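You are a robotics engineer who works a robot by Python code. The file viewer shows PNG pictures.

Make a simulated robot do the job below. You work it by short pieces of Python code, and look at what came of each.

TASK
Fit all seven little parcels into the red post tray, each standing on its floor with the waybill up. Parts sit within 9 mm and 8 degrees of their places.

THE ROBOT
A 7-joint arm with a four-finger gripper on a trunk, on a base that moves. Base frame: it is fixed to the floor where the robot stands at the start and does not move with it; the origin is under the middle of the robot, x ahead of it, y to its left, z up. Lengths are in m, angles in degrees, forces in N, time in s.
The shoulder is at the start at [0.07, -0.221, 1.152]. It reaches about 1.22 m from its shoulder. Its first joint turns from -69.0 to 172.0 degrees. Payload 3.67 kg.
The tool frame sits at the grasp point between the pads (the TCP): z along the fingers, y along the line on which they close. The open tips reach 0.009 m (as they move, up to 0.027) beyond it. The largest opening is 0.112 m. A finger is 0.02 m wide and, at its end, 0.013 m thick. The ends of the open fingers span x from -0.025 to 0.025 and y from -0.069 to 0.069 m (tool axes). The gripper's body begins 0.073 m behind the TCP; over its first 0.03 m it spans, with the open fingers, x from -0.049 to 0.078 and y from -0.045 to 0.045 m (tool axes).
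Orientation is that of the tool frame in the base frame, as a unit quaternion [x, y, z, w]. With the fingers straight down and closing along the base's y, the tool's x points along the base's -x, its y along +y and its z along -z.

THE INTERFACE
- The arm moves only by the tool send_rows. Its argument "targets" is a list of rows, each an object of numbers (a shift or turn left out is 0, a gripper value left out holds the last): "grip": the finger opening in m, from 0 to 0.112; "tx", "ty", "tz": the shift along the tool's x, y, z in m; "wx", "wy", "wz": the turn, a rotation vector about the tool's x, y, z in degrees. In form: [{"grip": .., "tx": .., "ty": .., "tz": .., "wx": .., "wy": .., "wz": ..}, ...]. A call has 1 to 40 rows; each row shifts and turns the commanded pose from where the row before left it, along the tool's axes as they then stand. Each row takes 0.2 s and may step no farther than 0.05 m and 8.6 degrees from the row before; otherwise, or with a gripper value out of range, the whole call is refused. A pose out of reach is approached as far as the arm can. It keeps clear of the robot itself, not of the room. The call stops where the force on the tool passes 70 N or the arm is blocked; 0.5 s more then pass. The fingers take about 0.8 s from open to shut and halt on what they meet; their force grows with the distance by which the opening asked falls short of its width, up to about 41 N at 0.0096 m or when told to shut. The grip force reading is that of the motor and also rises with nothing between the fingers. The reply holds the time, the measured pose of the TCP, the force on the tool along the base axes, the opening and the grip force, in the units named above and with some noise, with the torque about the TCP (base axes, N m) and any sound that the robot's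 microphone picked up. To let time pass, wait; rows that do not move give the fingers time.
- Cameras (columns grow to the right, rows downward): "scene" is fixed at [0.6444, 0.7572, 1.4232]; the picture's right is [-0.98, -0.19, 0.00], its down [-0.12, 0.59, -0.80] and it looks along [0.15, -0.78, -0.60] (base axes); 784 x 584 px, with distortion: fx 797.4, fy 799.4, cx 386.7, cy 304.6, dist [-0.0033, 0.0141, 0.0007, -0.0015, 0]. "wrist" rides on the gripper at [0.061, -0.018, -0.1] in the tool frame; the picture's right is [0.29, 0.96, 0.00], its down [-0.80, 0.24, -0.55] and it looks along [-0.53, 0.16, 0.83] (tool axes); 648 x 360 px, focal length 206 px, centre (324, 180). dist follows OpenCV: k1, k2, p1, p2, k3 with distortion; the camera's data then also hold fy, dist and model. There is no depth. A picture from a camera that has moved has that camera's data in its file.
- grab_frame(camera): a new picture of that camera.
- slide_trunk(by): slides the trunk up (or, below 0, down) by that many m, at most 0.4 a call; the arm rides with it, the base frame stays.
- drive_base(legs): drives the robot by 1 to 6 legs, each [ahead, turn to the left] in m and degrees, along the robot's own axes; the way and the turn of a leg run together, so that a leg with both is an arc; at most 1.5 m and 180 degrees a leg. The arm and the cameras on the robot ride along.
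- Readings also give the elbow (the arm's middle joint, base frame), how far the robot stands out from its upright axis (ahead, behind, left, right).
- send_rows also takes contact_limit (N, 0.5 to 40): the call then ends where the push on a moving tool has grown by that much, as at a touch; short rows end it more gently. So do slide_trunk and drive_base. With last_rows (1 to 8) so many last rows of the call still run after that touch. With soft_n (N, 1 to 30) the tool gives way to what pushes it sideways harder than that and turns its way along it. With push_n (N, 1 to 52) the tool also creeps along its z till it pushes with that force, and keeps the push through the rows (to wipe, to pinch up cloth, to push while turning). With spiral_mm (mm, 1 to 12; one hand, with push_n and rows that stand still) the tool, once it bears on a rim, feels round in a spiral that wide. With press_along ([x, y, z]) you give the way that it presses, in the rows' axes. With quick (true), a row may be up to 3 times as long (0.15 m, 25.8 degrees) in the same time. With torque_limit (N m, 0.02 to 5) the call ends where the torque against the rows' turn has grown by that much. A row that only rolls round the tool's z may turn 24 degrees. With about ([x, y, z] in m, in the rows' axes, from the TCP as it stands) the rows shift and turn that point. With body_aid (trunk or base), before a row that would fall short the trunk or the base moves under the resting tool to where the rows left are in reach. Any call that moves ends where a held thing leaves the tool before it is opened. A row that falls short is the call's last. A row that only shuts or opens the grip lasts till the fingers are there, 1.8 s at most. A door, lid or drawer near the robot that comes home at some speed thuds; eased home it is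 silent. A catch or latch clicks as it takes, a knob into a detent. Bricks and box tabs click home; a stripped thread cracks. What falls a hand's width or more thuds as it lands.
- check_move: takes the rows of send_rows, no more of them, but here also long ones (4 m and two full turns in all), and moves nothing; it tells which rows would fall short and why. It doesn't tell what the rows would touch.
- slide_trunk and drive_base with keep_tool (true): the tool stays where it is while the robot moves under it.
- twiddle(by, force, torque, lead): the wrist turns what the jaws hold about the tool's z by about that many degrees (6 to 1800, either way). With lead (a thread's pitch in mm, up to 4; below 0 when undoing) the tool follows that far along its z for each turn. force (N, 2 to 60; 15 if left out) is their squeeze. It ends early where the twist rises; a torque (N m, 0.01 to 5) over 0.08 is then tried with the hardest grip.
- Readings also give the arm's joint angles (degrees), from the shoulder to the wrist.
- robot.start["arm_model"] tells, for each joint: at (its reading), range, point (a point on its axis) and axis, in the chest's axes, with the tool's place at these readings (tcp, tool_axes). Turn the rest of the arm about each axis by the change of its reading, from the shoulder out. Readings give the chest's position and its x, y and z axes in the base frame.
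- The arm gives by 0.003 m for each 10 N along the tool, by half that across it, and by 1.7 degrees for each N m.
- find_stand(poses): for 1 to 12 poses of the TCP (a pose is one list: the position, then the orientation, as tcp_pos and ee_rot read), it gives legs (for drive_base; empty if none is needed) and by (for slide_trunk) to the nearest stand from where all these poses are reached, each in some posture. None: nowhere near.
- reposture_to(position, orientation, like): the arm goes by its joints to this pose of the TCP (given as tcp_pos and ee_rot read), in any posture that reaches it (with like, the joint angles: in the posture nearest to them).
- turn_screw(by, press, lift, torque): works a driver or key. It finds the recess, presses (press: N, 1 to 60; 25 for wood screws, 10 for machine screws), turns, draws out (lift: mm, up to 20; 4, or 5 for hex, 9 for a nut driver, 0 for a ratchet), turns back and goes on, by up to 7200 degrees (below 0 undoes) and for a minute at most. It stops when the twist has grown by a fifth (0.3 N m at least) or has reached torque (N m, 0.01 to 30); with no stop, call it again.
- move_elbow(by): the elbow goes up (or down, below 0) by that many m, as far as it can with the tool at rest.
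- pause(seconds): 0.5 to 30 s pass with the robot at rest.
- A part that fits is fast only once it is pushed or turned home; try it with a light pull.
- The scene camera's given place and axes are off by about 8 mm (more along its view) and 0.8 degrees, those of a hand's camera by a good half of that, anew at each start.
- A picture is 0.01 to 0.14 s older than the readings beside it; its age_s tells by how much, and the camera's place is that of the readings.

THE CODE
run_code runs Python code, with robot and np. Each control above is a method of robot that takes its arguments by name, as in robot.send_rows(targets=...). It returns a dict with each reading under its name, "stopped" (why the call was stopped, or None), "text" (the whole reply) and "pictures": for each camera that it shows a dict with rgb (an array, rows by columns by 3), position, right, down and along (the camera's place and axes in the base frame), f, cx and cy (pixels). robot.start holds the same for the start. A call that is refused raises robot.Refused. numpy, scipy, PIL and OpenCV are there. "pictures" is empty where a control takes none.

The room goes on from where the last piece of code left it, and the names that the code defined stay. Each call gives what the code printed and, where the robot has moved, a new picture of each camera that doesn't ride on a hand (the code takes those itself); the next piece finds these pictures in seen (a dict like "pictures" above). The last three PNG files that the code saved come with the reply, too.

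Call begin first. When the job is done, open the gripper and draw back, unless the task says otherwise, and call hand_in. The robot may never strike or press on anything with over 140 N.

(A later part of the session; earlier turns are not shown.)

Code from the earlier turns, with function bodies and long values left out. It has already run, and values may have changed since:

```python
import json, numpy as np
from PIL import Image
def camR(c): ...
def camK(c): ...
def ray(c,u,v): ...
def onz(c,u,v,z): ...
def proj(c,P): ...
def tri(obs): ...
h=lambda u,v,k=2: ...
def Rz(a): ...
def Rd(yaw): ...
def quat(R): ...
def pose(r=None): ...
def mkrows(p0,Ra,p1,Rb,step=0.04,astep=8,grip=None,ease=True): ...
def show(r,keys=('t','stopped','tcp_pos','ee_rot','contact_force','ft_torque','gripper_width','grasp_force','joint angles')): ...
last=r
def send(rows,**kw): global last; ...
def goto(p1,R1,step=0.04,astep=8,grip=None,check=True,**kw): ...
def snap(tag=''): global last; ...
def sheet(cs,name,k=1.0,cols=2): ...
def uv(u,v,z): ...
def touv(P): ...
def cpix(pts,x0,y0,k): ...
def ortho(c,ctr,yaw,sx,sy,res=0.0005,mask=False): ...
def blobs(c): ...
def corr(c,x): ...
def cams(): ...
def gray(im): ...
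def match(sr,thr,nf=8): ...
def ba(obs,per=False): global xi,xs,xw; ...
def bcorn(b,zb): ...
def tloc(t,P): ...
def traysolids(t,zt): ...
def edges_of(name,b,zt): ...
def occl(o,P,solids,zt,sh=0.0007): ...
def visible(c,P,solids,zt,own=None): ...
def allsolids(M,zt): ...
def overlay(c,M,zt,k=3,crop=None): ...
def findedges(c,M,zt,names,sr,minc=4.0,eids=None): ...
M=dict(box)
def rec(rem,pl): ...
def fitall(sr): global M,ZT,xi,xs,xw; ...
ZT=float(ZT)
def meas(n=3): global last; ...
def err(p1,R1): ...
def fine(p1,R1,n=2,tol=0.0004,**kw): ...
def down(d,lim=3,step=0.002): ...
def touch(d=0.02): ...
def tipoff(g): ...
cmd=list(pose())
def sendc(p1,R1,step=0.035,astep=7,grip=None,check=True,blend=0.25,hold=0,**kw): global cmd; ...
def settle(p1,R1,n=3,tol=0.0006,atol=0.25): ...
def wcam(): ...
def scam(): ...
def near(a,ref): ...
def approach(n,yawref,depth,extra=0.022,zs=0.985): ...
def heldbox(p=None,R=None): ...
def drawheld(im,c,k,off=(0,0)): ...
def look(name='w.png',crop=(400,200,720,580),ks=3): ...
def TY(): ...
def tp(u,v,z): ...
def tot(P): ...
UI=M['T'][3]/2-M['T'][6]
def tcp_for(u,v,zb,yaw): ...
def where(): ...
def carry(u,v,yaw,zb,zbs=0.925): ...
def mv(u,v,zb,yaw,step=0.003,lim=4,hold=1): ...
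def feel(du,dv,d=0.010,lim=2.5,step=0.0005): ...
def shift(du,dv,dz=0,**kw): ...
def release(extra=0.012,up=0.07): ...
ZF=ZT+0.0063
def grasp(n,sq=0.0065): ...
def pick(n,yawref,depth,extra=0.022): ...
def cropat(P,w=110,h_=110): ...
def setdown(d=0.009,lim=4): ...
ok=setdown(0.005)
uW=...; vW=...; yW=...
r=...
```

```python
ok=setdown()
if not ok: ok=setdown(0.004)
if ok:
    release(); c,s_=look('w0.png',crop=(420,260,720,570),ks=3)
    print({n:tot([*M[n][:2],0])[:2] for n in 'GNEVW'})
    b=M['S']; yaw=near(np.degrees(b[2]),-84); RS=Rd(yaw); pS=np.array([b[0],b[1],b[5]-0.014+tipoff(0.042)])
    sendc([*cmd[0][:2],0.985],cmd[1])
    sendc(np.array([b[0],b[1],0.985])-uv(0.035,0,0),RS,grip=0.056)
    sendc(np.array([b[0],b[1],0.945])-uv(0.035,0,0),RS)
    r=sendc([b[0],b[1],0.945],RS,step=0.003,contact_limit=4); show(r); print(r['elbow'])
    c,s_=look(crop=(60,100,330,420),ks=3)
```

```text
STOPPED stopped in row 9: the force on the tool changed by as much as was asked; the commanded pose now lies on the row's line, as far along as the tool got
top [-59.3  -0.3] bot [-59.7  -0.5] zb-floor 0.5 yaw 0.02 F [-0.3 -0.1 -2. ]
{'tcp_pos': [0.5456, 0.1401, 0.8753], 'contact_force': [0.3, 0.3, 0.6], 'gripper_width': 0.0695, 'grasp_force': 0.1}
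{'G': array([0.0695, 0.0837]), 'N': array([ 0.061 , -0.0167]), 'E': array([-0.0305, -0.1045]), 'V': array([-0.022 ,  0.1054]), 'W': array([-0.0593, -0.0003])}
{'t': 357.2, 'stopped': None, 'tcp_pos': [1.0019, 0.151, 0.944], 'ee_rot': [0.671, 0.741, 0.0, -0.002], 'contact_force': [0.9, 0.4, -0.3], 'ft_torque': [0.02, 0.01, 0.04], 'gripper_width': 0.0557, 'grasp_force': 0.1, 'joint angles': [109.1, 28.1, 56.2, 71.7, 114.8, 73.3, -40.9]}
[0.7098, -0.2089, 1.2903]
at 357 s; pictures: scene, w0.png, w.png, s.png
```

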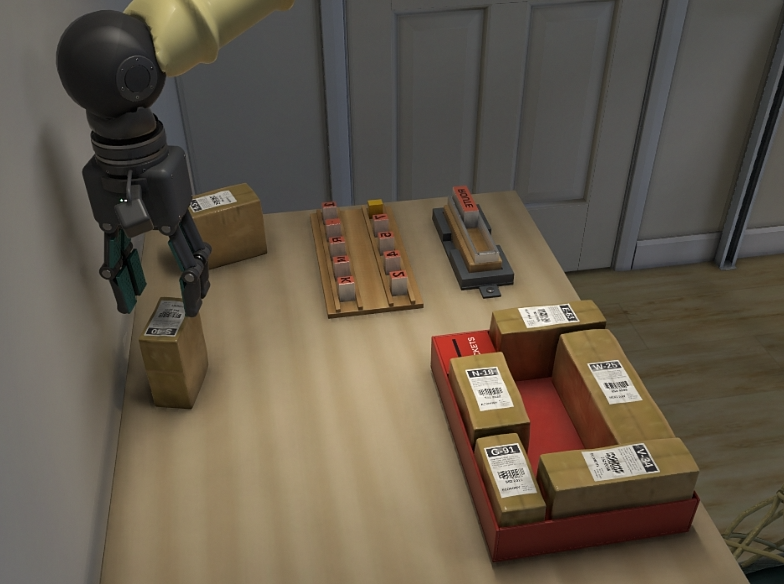

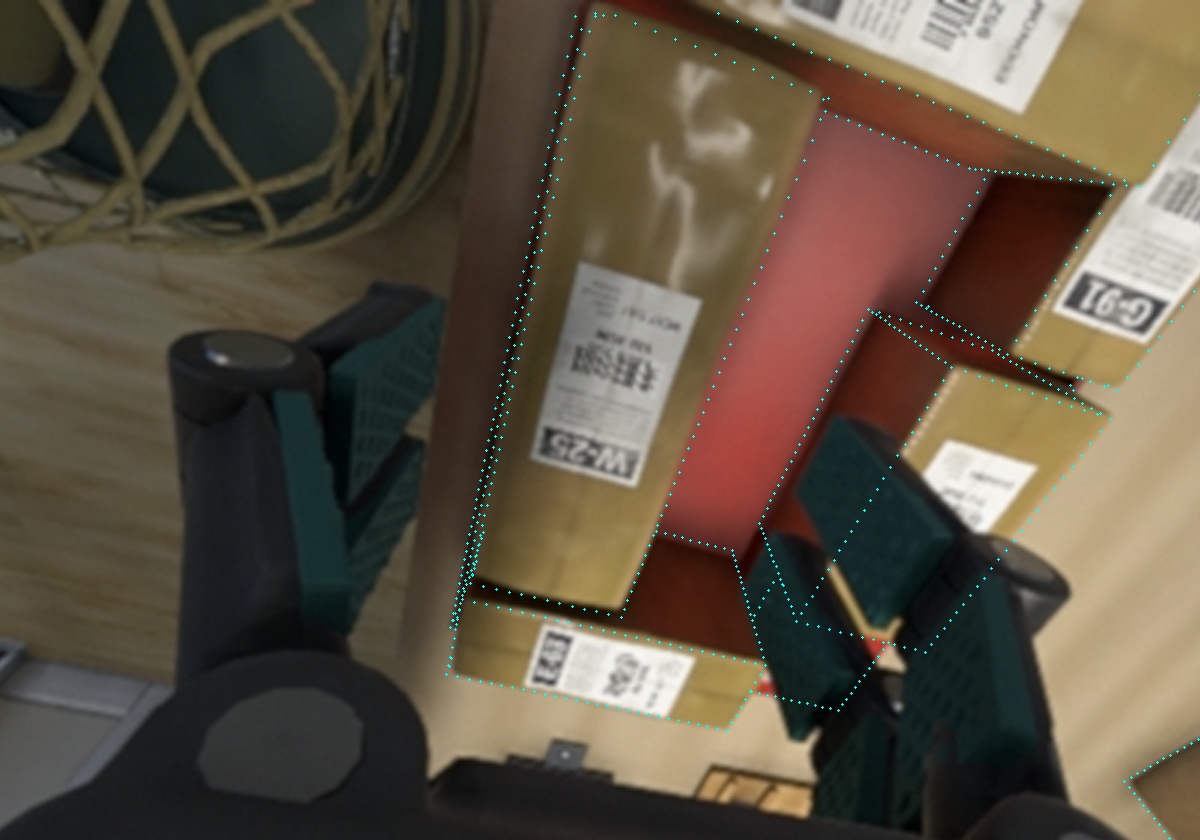

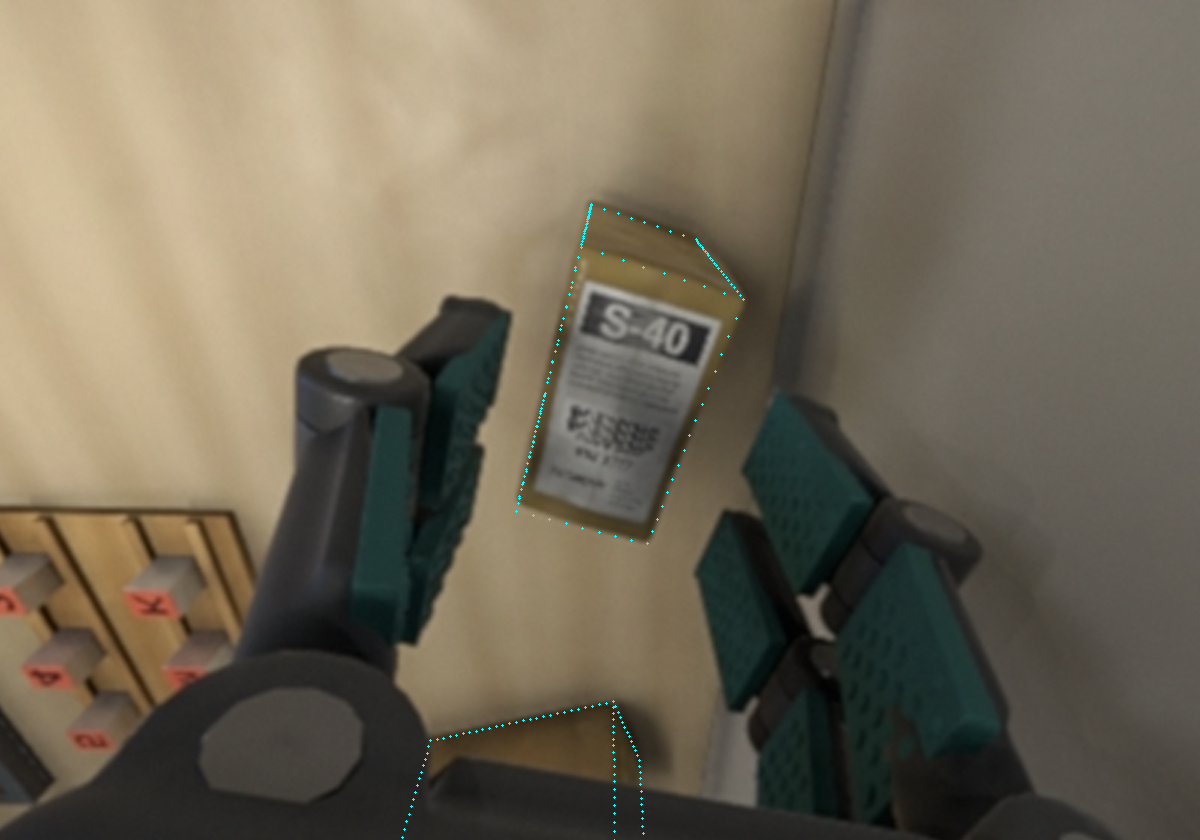

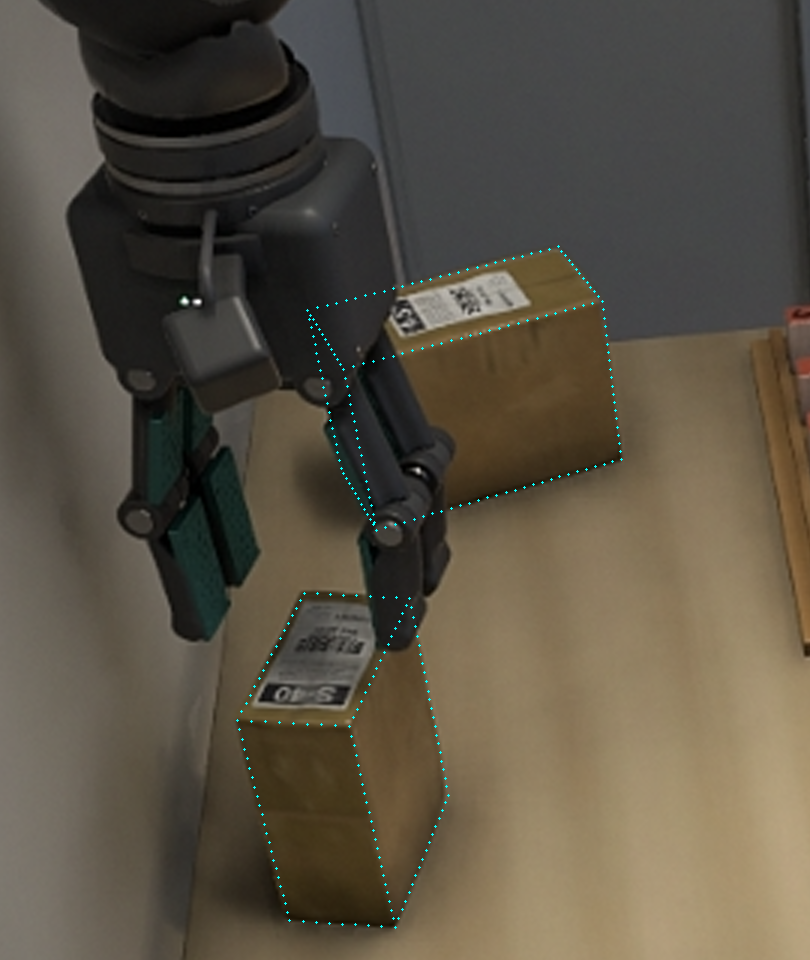

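```python
r=sendc(pS,RS,step=0.003,contact_limit=4,hold=1)
if not r['stopped']:
    print(settle(pS,RS)); grasp('S',0.0075)
    sendc(cmd[0]+[0,0,0.012],cmd[1],step=0.006); sendc(cmd[0]+uv(-0.04,0,0.03),cmd[1],step=0.012); meas(2); show(last)
    yS=TY(); uS,vS=0.0087,0.0595
    carry(uS,vS,yS,0.889,zbs=0.91)
    c,s_=look(crop=(440,240,740,560),ks=4)
```

```text
(array([1.21, 1.25, 1.81]), array([-0.2 , -0.1 ,  0.08]))
{'t': 363.9, 'stopped': None, 'tcp_pos': [1.0007, 0.1499, 0.9067], 'ee_rot': [0.671, 0.741, -0.002, 0.001], 'contact_force': [1.0, 0.2, 1.0], 'ft_torque': [0.07, -0.03, -0.01], 'gripper_width': 0.0422, 'grasp_force': 29.4, 'joint angles': [106.9, 27.8, 55.5, 71.7, 113.6, 71.1, -40.4]}
top centre in tool [0.0018 0.0018 0.0126]
{'t': 368.0, 'stopped': None, 'tcp_pos': [0.9651, 0.13665, 0.94895], 'ee_rot': [0.6712242263436538, 0.7412476180635578, -0.0030010025022816117, 0.0010003341674272037], 'contact_force': [0.0, 0.3, -0.6], 'ft_torque': [0.02, -0.01, -0.01], 'gripper_width': 0.0422, 'grasp_force': 30.2, 'joint angles': [111.8, 31.2, 55.3, 79.9, 113.2, 72.2, -36.4]}
(array([0.65, 0.72, 0.3 ]), array([0.02, 0.11, 0.28])) [116.9, 30.1, 69.0, 123.0, 106.2, 72.3, -94.8]
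top [ 8.1 58.8] bot [ 8.3 58.7] zb-floor 82.9 yaw -0.28 F [ 0.9 -0.9 -1. ]
at 377 s; pictures: scene, w.png, s.png
```

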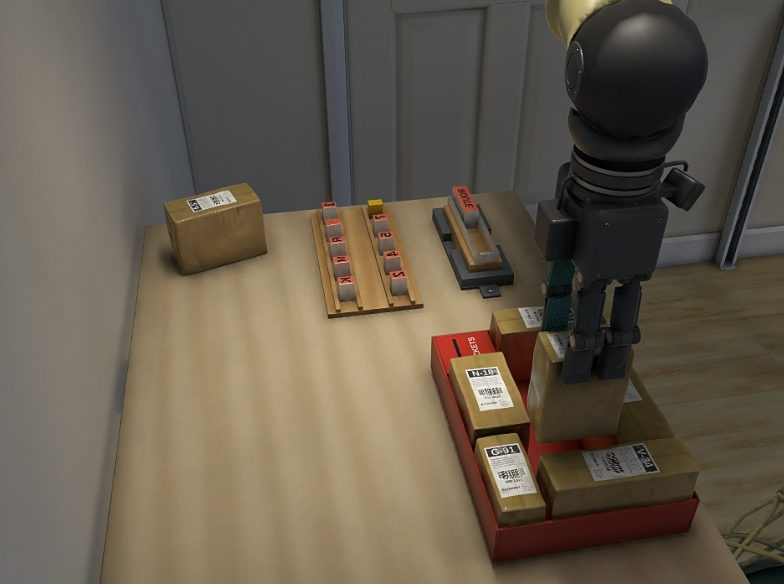

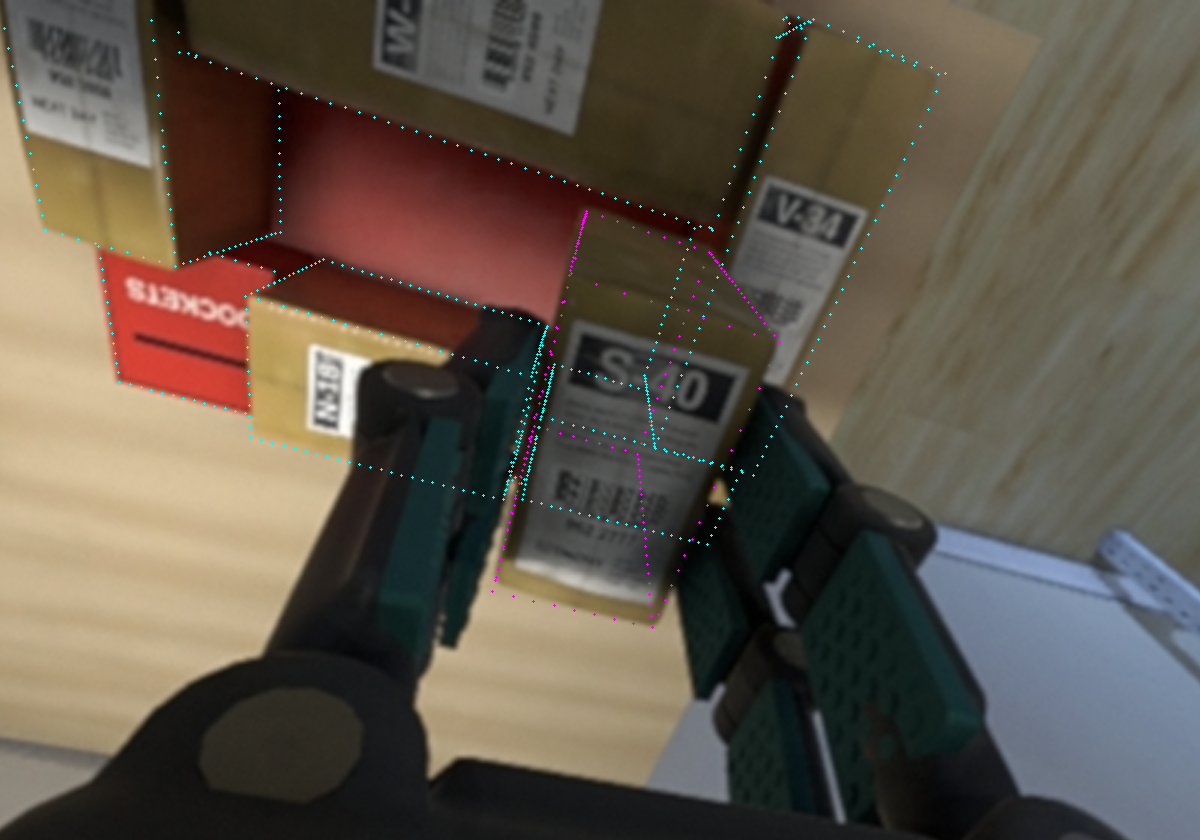

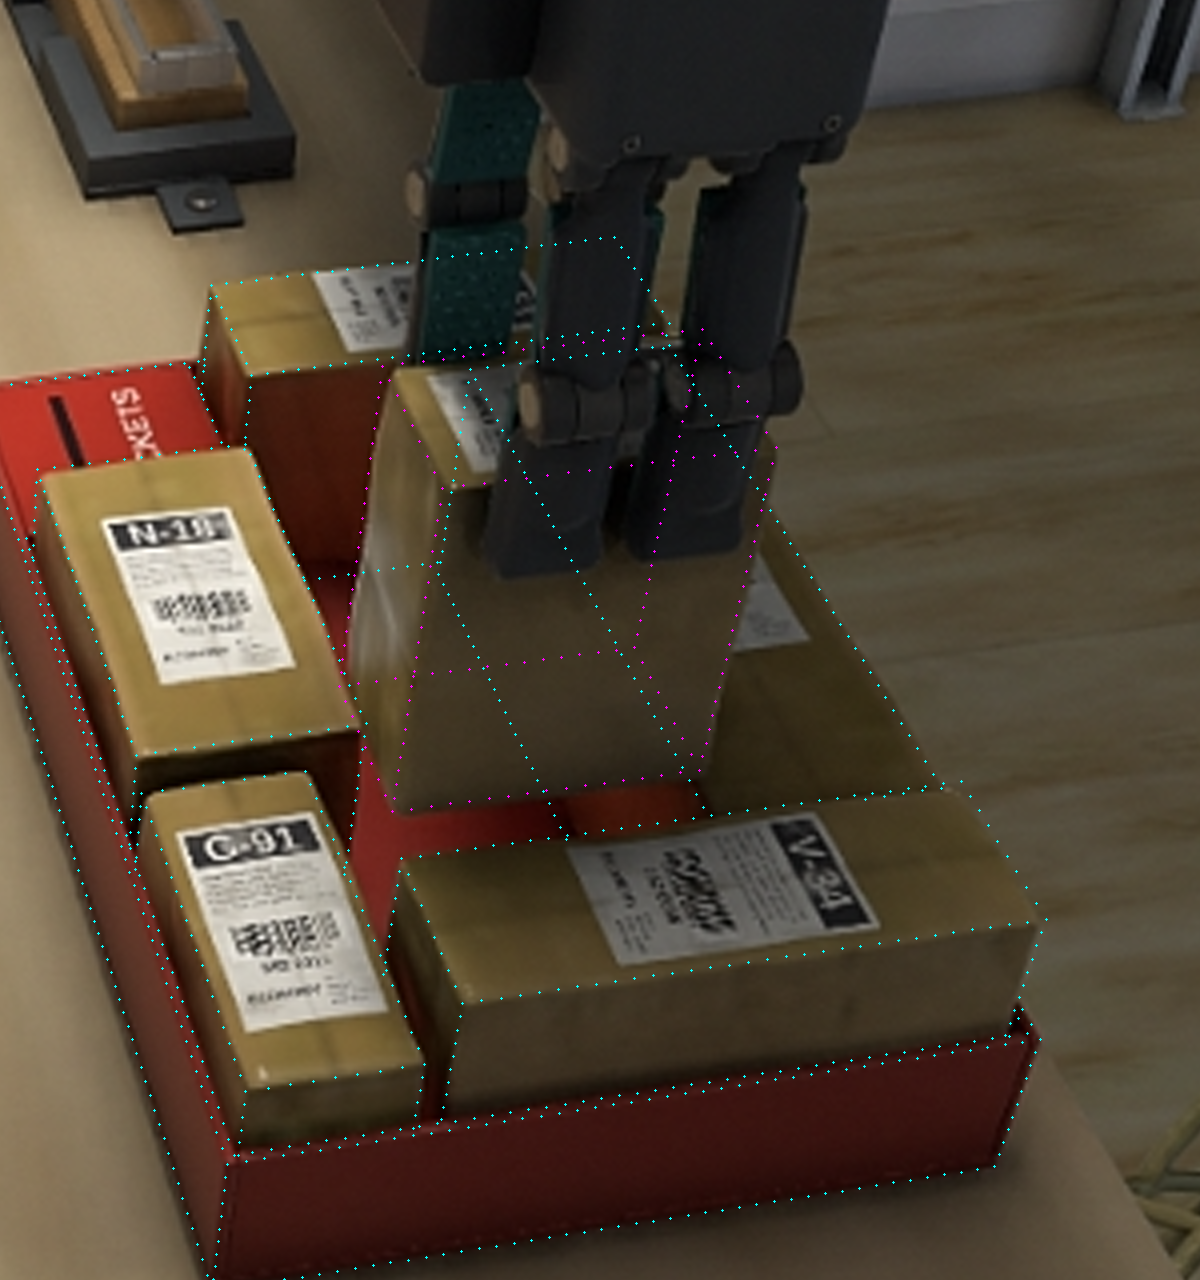

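```python
r=mv(uS,vS,ZF+0.052,yS,step=0.0012); show(last,('contact_force','ft_torque'))
if not r['stopped']: r=mv(uS,vS,ZF+0.025,yS,step=0.002); show(last,('contact_force','ft_torque'))
if not r['stopped']: r=mv(uS,vS,ZF+0.004,yS,step=0.002); show(last,('contact_force','ft_torque'))
if not r['stopped']:
    feel(0,1,0.004,2.8)
```

```text
top [ 8.9 58.1] bot [ 8.9 58.1] zb-floor 47.5 yaw -0.28 F [ 0.2 -0.7 -0.9]
{'contact_force': [0.4, -0.6, -0.9], 'ft_torque': [0.0, 0.01, 0.03]}
top [ 8.5 59.7] bot [ 8.5 59.7] zb-floor 22.4 yaw -0.28 F [ 0.2  0.2 -0.9]
{'contact_force': [0.1, 0.2, -0.9], 'ft_torque': [-0.03, -0.03, 0.0]}
top [ 7.9 59.6] bot [ 7.9 59.6] zb-floor 2.9 yaw -0.28 F [ 1.7  0.7 -1.1]
{'contact_force': [1.3, 1.3, -1.1], 'ft_torque': [-0.01, -0.01, 0.01]}
feel False top [ 9.1 62.9] bot [ 9.1 62.7] zb-floor 1.8 yaw -0.16 F [-0.2  0.1 -2. ]
     top [ 9.1 62.9] bot [ 9.3 62.8] zb-floor 1.8 yaw -0.28 F [-0.5  0.1 -1. ]
at 391 s; pictures: scene
```

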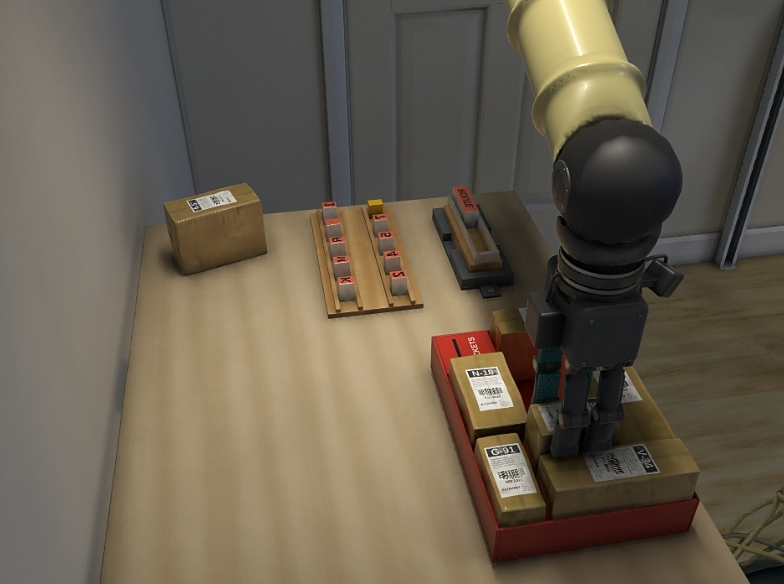

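```python
ok=setdown(0.006)
if ok:
    release(); c,s_=look('w0.png',crop=(420,260,720,570),ks=3)
    print({n:tot([*M[n][:2],0])[:2] for n in 'GNEVWS'})
    b=M['A']; yaw=near(np.degrees(b[2]),-140); RA=Rd(yaw); pA=np.array([b[0],b[1],b[5]-0.012+tipoff(0.0575)])
    sendc([*cmd[0][:2],0.995],cmd[1])
    sendc(uv(0.80,-0.35,0.995),Rd(-60),grip=0.076)
    sendc(np.array([b[0],b[1],0.985])-uv(0.05,0,0),RA)
    sendc(np.array([b[0],b[1],0.935])-uv(0.05,0,0),RA)
    r=sendc([b[0],b[1],0.935],RA,step=0.003,contact_limit=4); show(r); print(r['elbow'])
    c,s_=look(crop=(90,20,360,320),ks=3)
```

```text
STOPPED stopped in row 6: the force on the tool changed by as much as was asked; the commanded pose now lies on the row's line, as far along as the tool got
top [10.1 63. ] bot [10.1 63. ] zb-floor 0.1 yaw -0.28 F [-0.2  0.5  0.2]
{'tcp_pos': [0.5901, 0.2224, 0.9123], 'contact_force': [0.0, -0.7, -0.5], 'gripper_width': 0.0543, 'grasp_force': 0.0}
{'G': array([0.0695, 0.0837]), 'N': array([ 0.061 , -0.0167]), 'E': array([-0.0305, -0.1045]), 'V': array([-0.022 ,  0.1054]), 'W': array([-0.0593, -0.0003]), 'S': array([0.0101, 0.063 ])}
{'t': 410.4, 'stopped': None, 'tcp_pos': [1.0545, -0.102, 0.9339], 'ee_rot': [0.941, 0.337, -0.001, -0.001], 'contact_force': [0.0, 0.4, 0.2], 'ft_torque': [0.0, 0.02, -0.02], 'gripper_width': 0.0756, 'grasp_force': 0.2, 'joint angles': [112.7, 45.1, 49.7, 72.6, 113.2, 73.2, -1.0]}
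[0.6692, -0.3613, 1.2788]
at 410 s; pictures: scene, w0.png, w.png, s.png
```

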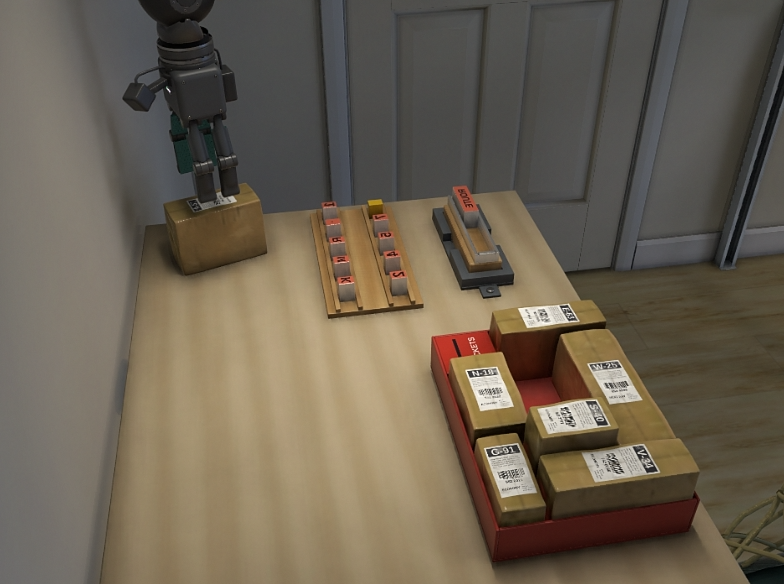

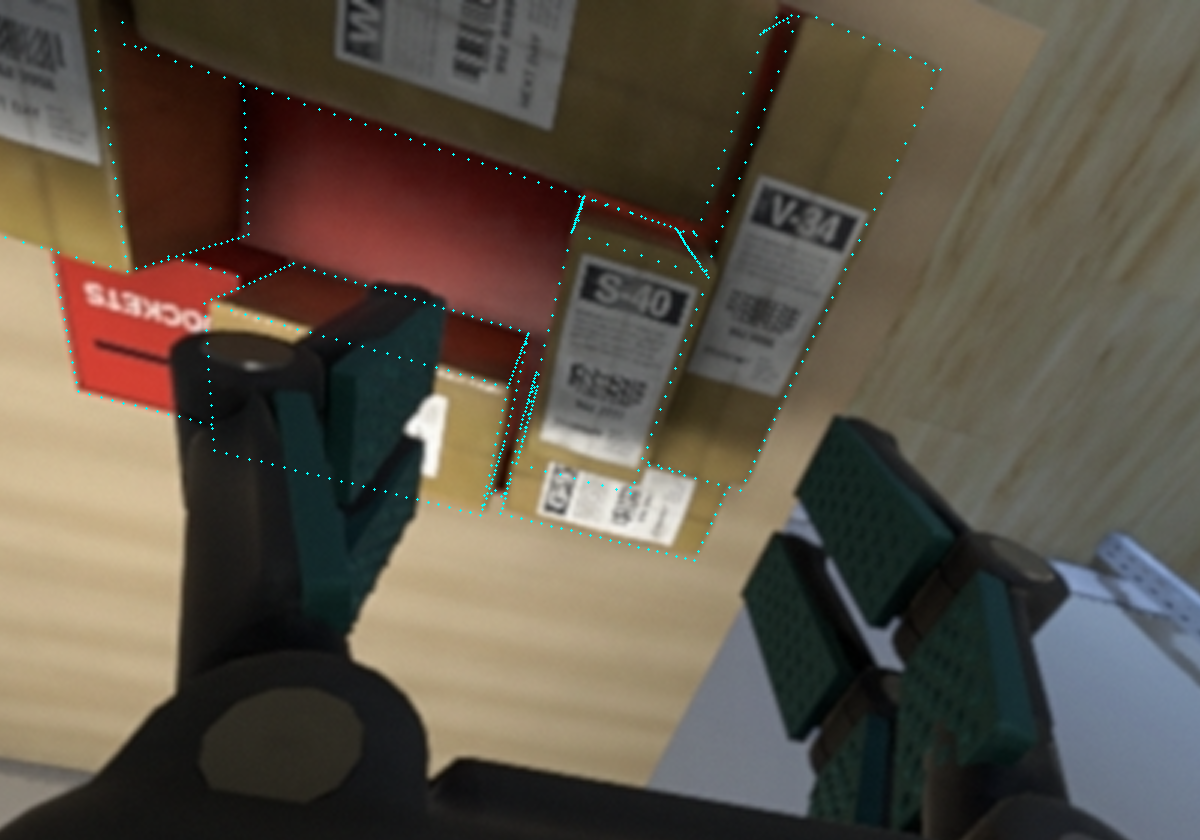

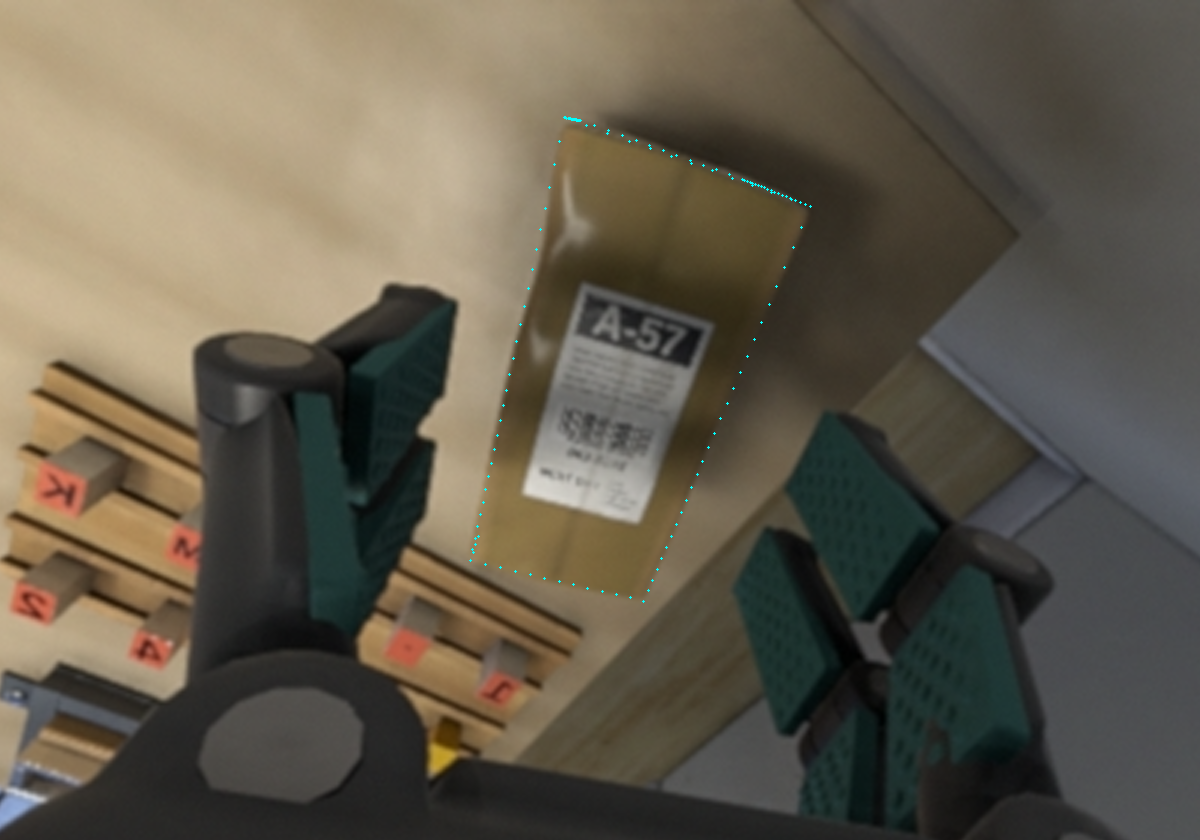

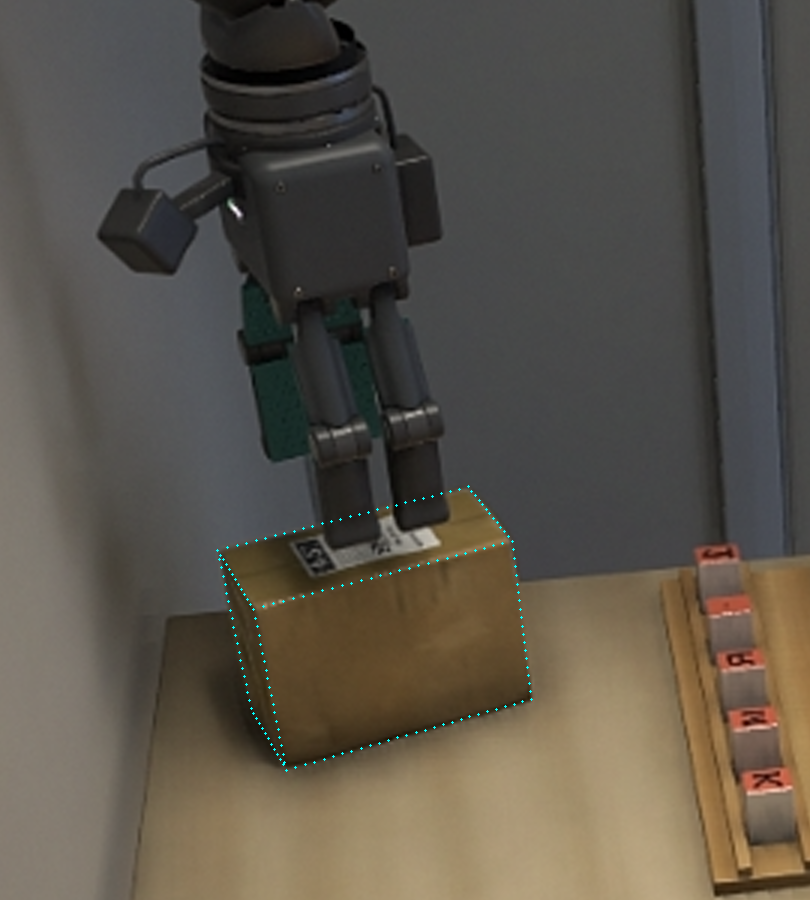

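```python
r=sendc(pA,RA,step=0.003,contact_limit=4,hold=1)
if not r['stopped']:
    print(settle(pA,RA)); grasp('A',0.0075)
    sendc(cmd[0]+[0,0,0.012],cmd[1],step=0.006); meas(2); show(last)
    sendc(cmd[0]+uv(-0.04,0,0.03),cmd[1],step=0.012); meas(1); show(last)
    if last['gripper_width']>0.055:
        yA=TY()-90; uA,vA=-0.0006,-0.0212
        carry(uA,vA,yA,0.908,zbs=0.925)
    c,s_=look(crop=(440,200,740,560),ks=4)
```

```text
(array([-0.07, -0.97, -0.17]), array([-0.12, -0.11, -0.08]))
{'t': 417.3, 'stopped': None, 'tcp_pos': [1.0543, -0.1011, 0.8959], 'ee_rot': [0.941, 0.338, 0.004, -0.001], 'contact_force': [-0.7, -0.3, -0.3], 'ft_torque': [0.02, -0.01, 0.0], 'gripper_width': 0.0578, 'grasp_force': 31.4, 'joint angles': [110.3, 45.2, 49.2, 73.0, 112.3, 69.8, -0.7]}
top centre in tool [-0.0001  0.0008  0.0134]
{'t': 419.7, 'stopped': None, 'tcp_pos': [1.055, -0.1019, 0.90825], 'ee_rot': [0.9411214124938226, 0.3380436104388015, 0.004000516099867472, -0.001000129024966868], 'contact_force': [-0.5, -0.25, -1.85], 'ft_torque': [0.005, -0.02, 0.01], 'gripper_width': 0.0578, 'grasp_force': 31.3, 'joint angles': [111.1, 45.2, 49.3, 73.0, 112.5, 70.8, -0.7]}
{'t': 422.0, 'stopped': None, 'tcp_pos': [1.0175, -0.1165, 0.9377], 'ee_rot': [0.9411214124938226, 0.3380436104388015, 0.004000516099867472, -0.001000129024966868], 'contact_force': [-0.6, 0.8, -1.5], 'ft_torque': [-0.01, 0.01, 0.02], 'gripper_width': 0.0578, 'grasp_force': 31.0, 'joint angles': [116.1, 49.3, 48.2, 80.8, 110.7, 72.1, 2.6]}
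(array([ 1.17, -0.52,  1.91]), array([-0.32,  0.06, -0.18])) [124.6, 37.9, 60.9, 127.6, 108.5, 69.4, -11.7]
top [ -1.8 -20.6] bot [ -1.7 -20.1] zb-floor 100.3 yaw 0.18 F [-0.1 -0.1 -1.6]
at 431 s; pictures: scene, w.png, s.png
```

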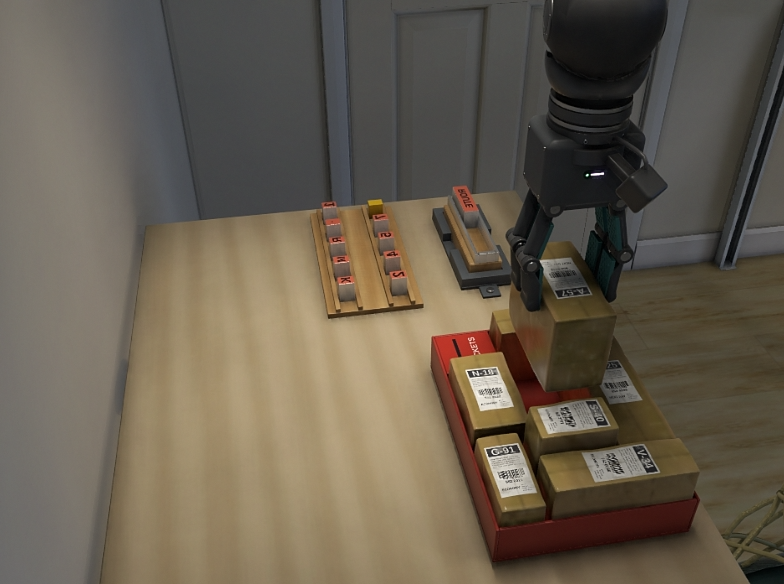

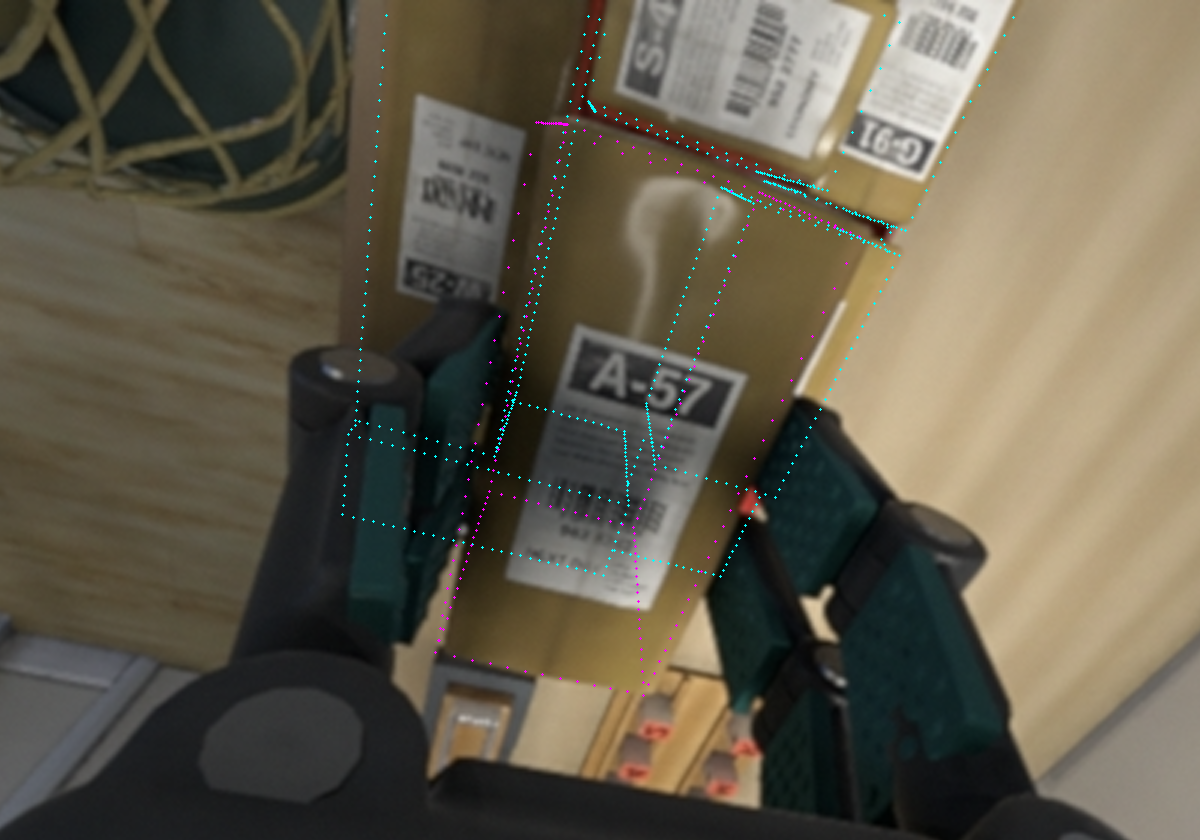

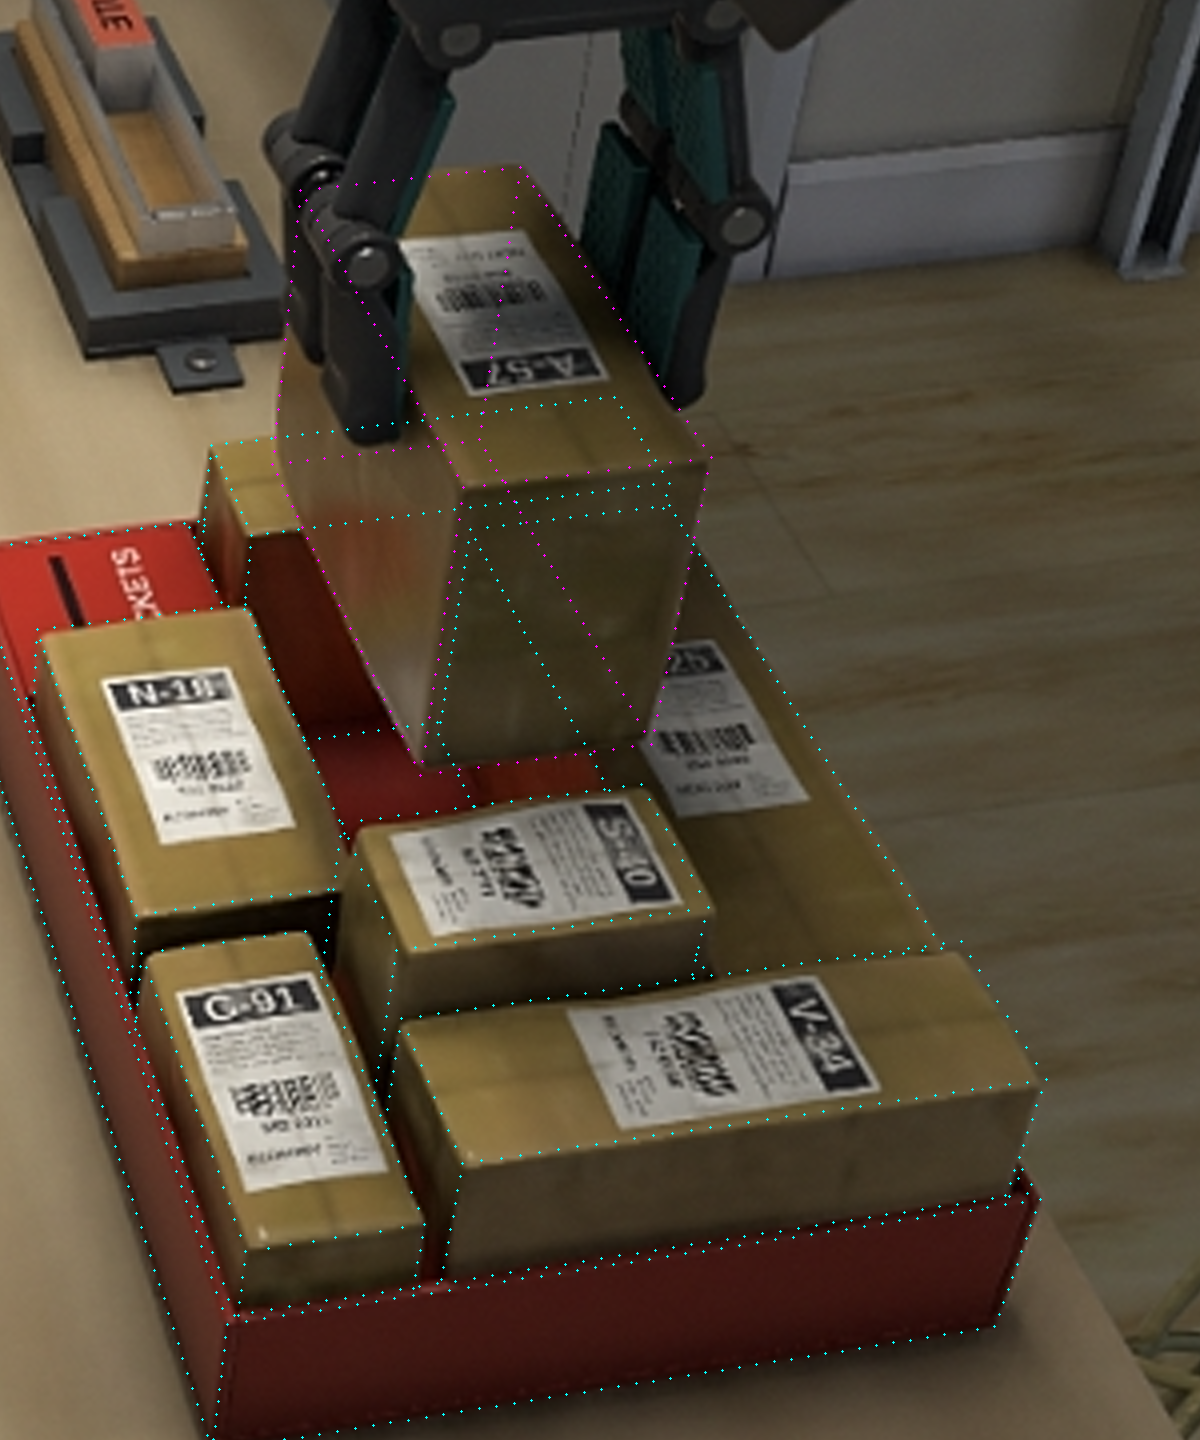

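```python
vA=-0.0215
for u_,zb,st in [(0.0004,0.078,0.0012),(0.0004,0.056,0.001),(-0.0008,0.045,0.001),(-0.0008,0.030,0.001),(-0.0008,0.005,0.002)]:
    r=mv(u_,vA,ZF+zb,yA,step=st); show(last,('contact_force','ft_torque'))
    if r['stopped']: break
c,s_=look(crop=(440,240,740,560),ks=4)
```

```text
top [  0.7 -20.7] bot [  0.8 -20.2] zb-floor 76.7 yaw 0.18 F [-0.5  0.1 -2.4]
{'contact_force': [-0.5, -0.1, -2.4], 'ft_torque': [0.0, -0.02, -0.02]}
top [ -0.7 -20.3] bot [ -0.6 -19.8] zb-floor 55.1 yaw 0.18 F [ 0.3  0.1 -1. ]
{'contact_force': [0.2, 0.2, -1.0], 'ft_torque': [0.01, 0.0, 0.03]}
top [ -2.3 -19.8] bot [ -2.2 -19.4] zb-floor 43.8 yaw 0.18 F [ 0.8 -0.7 -1.6]
{'contact_force': [1.0, -0.4, -1.6], 'ft_torque': [0.01, -0.01, -0.02]}
top [ -0.7 -20.7] bot [ -0.6 -20.2] zb-floor 28.8 yaw 0.18 F [-0.4  1.1 -1.7]
{'contact_force': [-0.8, 0.9, -1.7], 'ft_torque': [-0.03, 0.01, 0.02]}
top [ -0.8 -21.1] bot [ -0.7 -20.6] zb-floor 4.3 yaw 0.18 F [ 0.2 -0.8 -1.2]
{'contact_force': [0.5, -0.7, -1.2], 'ft_torque': [0.02, -0.04, -0.01]}
at 449 s; pictures: scene, w.png, s.png
```

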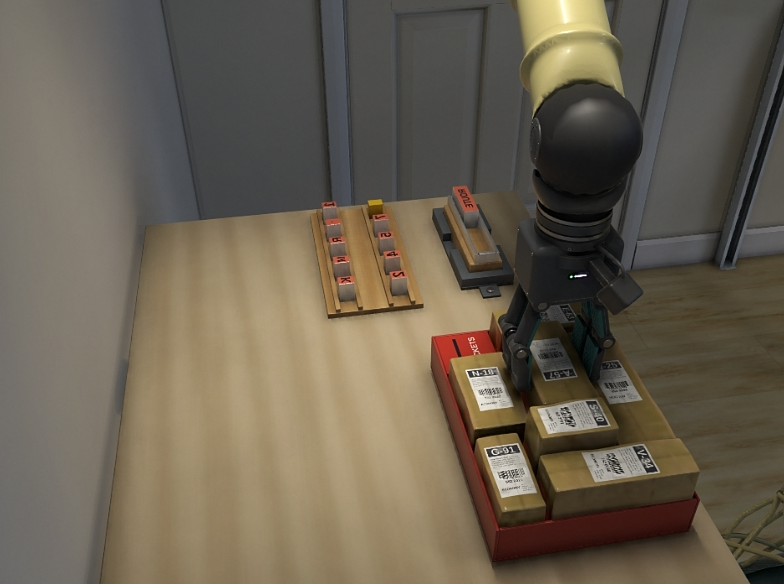

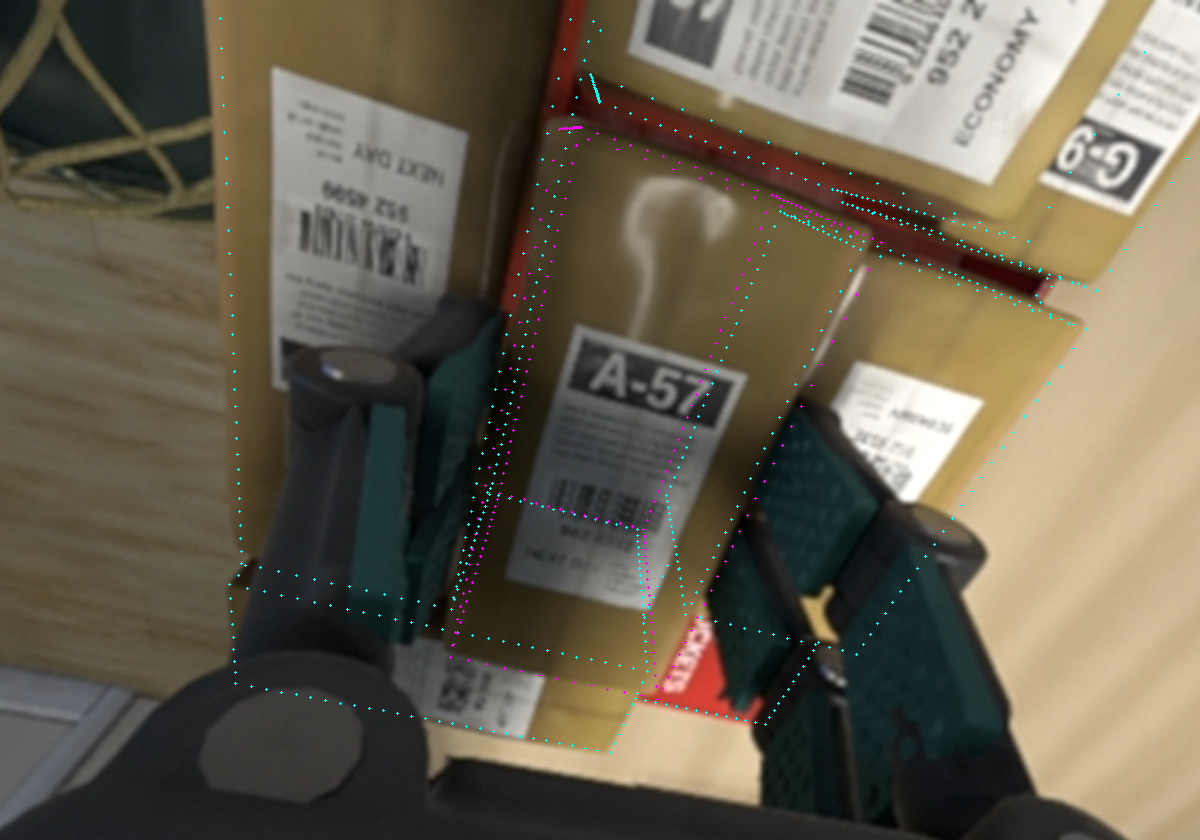

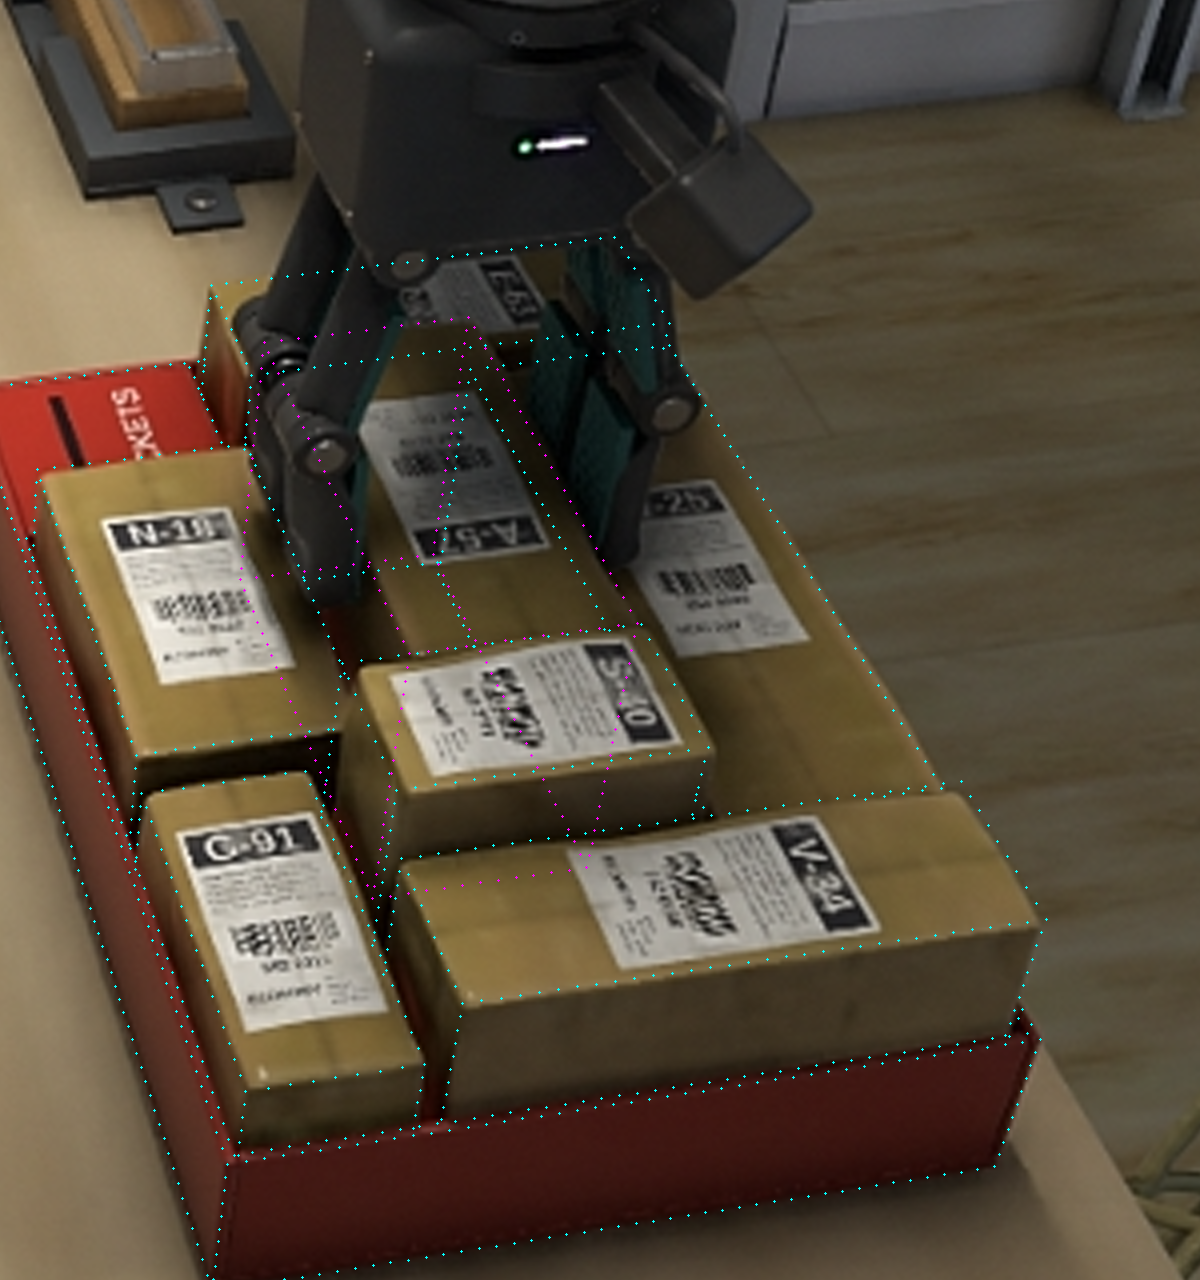

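```python
ok=setdown(0.008)
if ok:
    release(up=0.09)
    fin=[]
    for u_,v_,z_,yw in [(0,0.03,1.0,-69),(-0.02,0.0,1.0,21),(0.02,0.0,1.0,-159),(0.0,-0.05,0.99,-110)]:
        sendc(tp(u_,v_,z_),Rd(yw),grip=0.112); meas(1); fin.append(wcam())
    sheet(fin,'w.png',1.2,2)
    sendc(uv(0.78,-0.30,1.12),Rd(-69)); meas(1); show(last)
    sF=scam(); Image.fromarray(overlay(sF,M,ZT,4,(420,280,720,570))).save('s.png')
```

```text
STOPPED stopped in row 9: the force on the tool changed by as much as was asked; the commanded pose now lies on the row's line, as far along as the tool got
top [ -1.3 -20.3] bot [ -1.2 -19.9] zb-floor 0.0 yaw 0.18 F [-0.5 -0.2 -1.4]
{'tcp_pos': [0.6089, 0.1422, 0.9006], 'contact_force': [-0.3, -0.5, -0.3], 'gripper_width': 0.0702, 'grasp_force': 0.0}
{'t': 476.0, 'stopped': None, 'tcp_pos': [0.8344, -0.0022, 1.1186], 'ee_rot': [0.5686887281087272, 0.8225497772117438, -0.001998905898448953, 0.0009994529492244764], 'contact_force': [0.2, -0.3, -0.7], 'ft_torque': [-0.04, -0.01, -0.01], 'gripper_width': 0.1119, 'grasp_force': 0.1, 'joint angles': [130.0, 50.7, 58.1, 104.1, 113.5, 85.5, -45.2]}
at 476 s; pictures: scene, w.png, s.png
```

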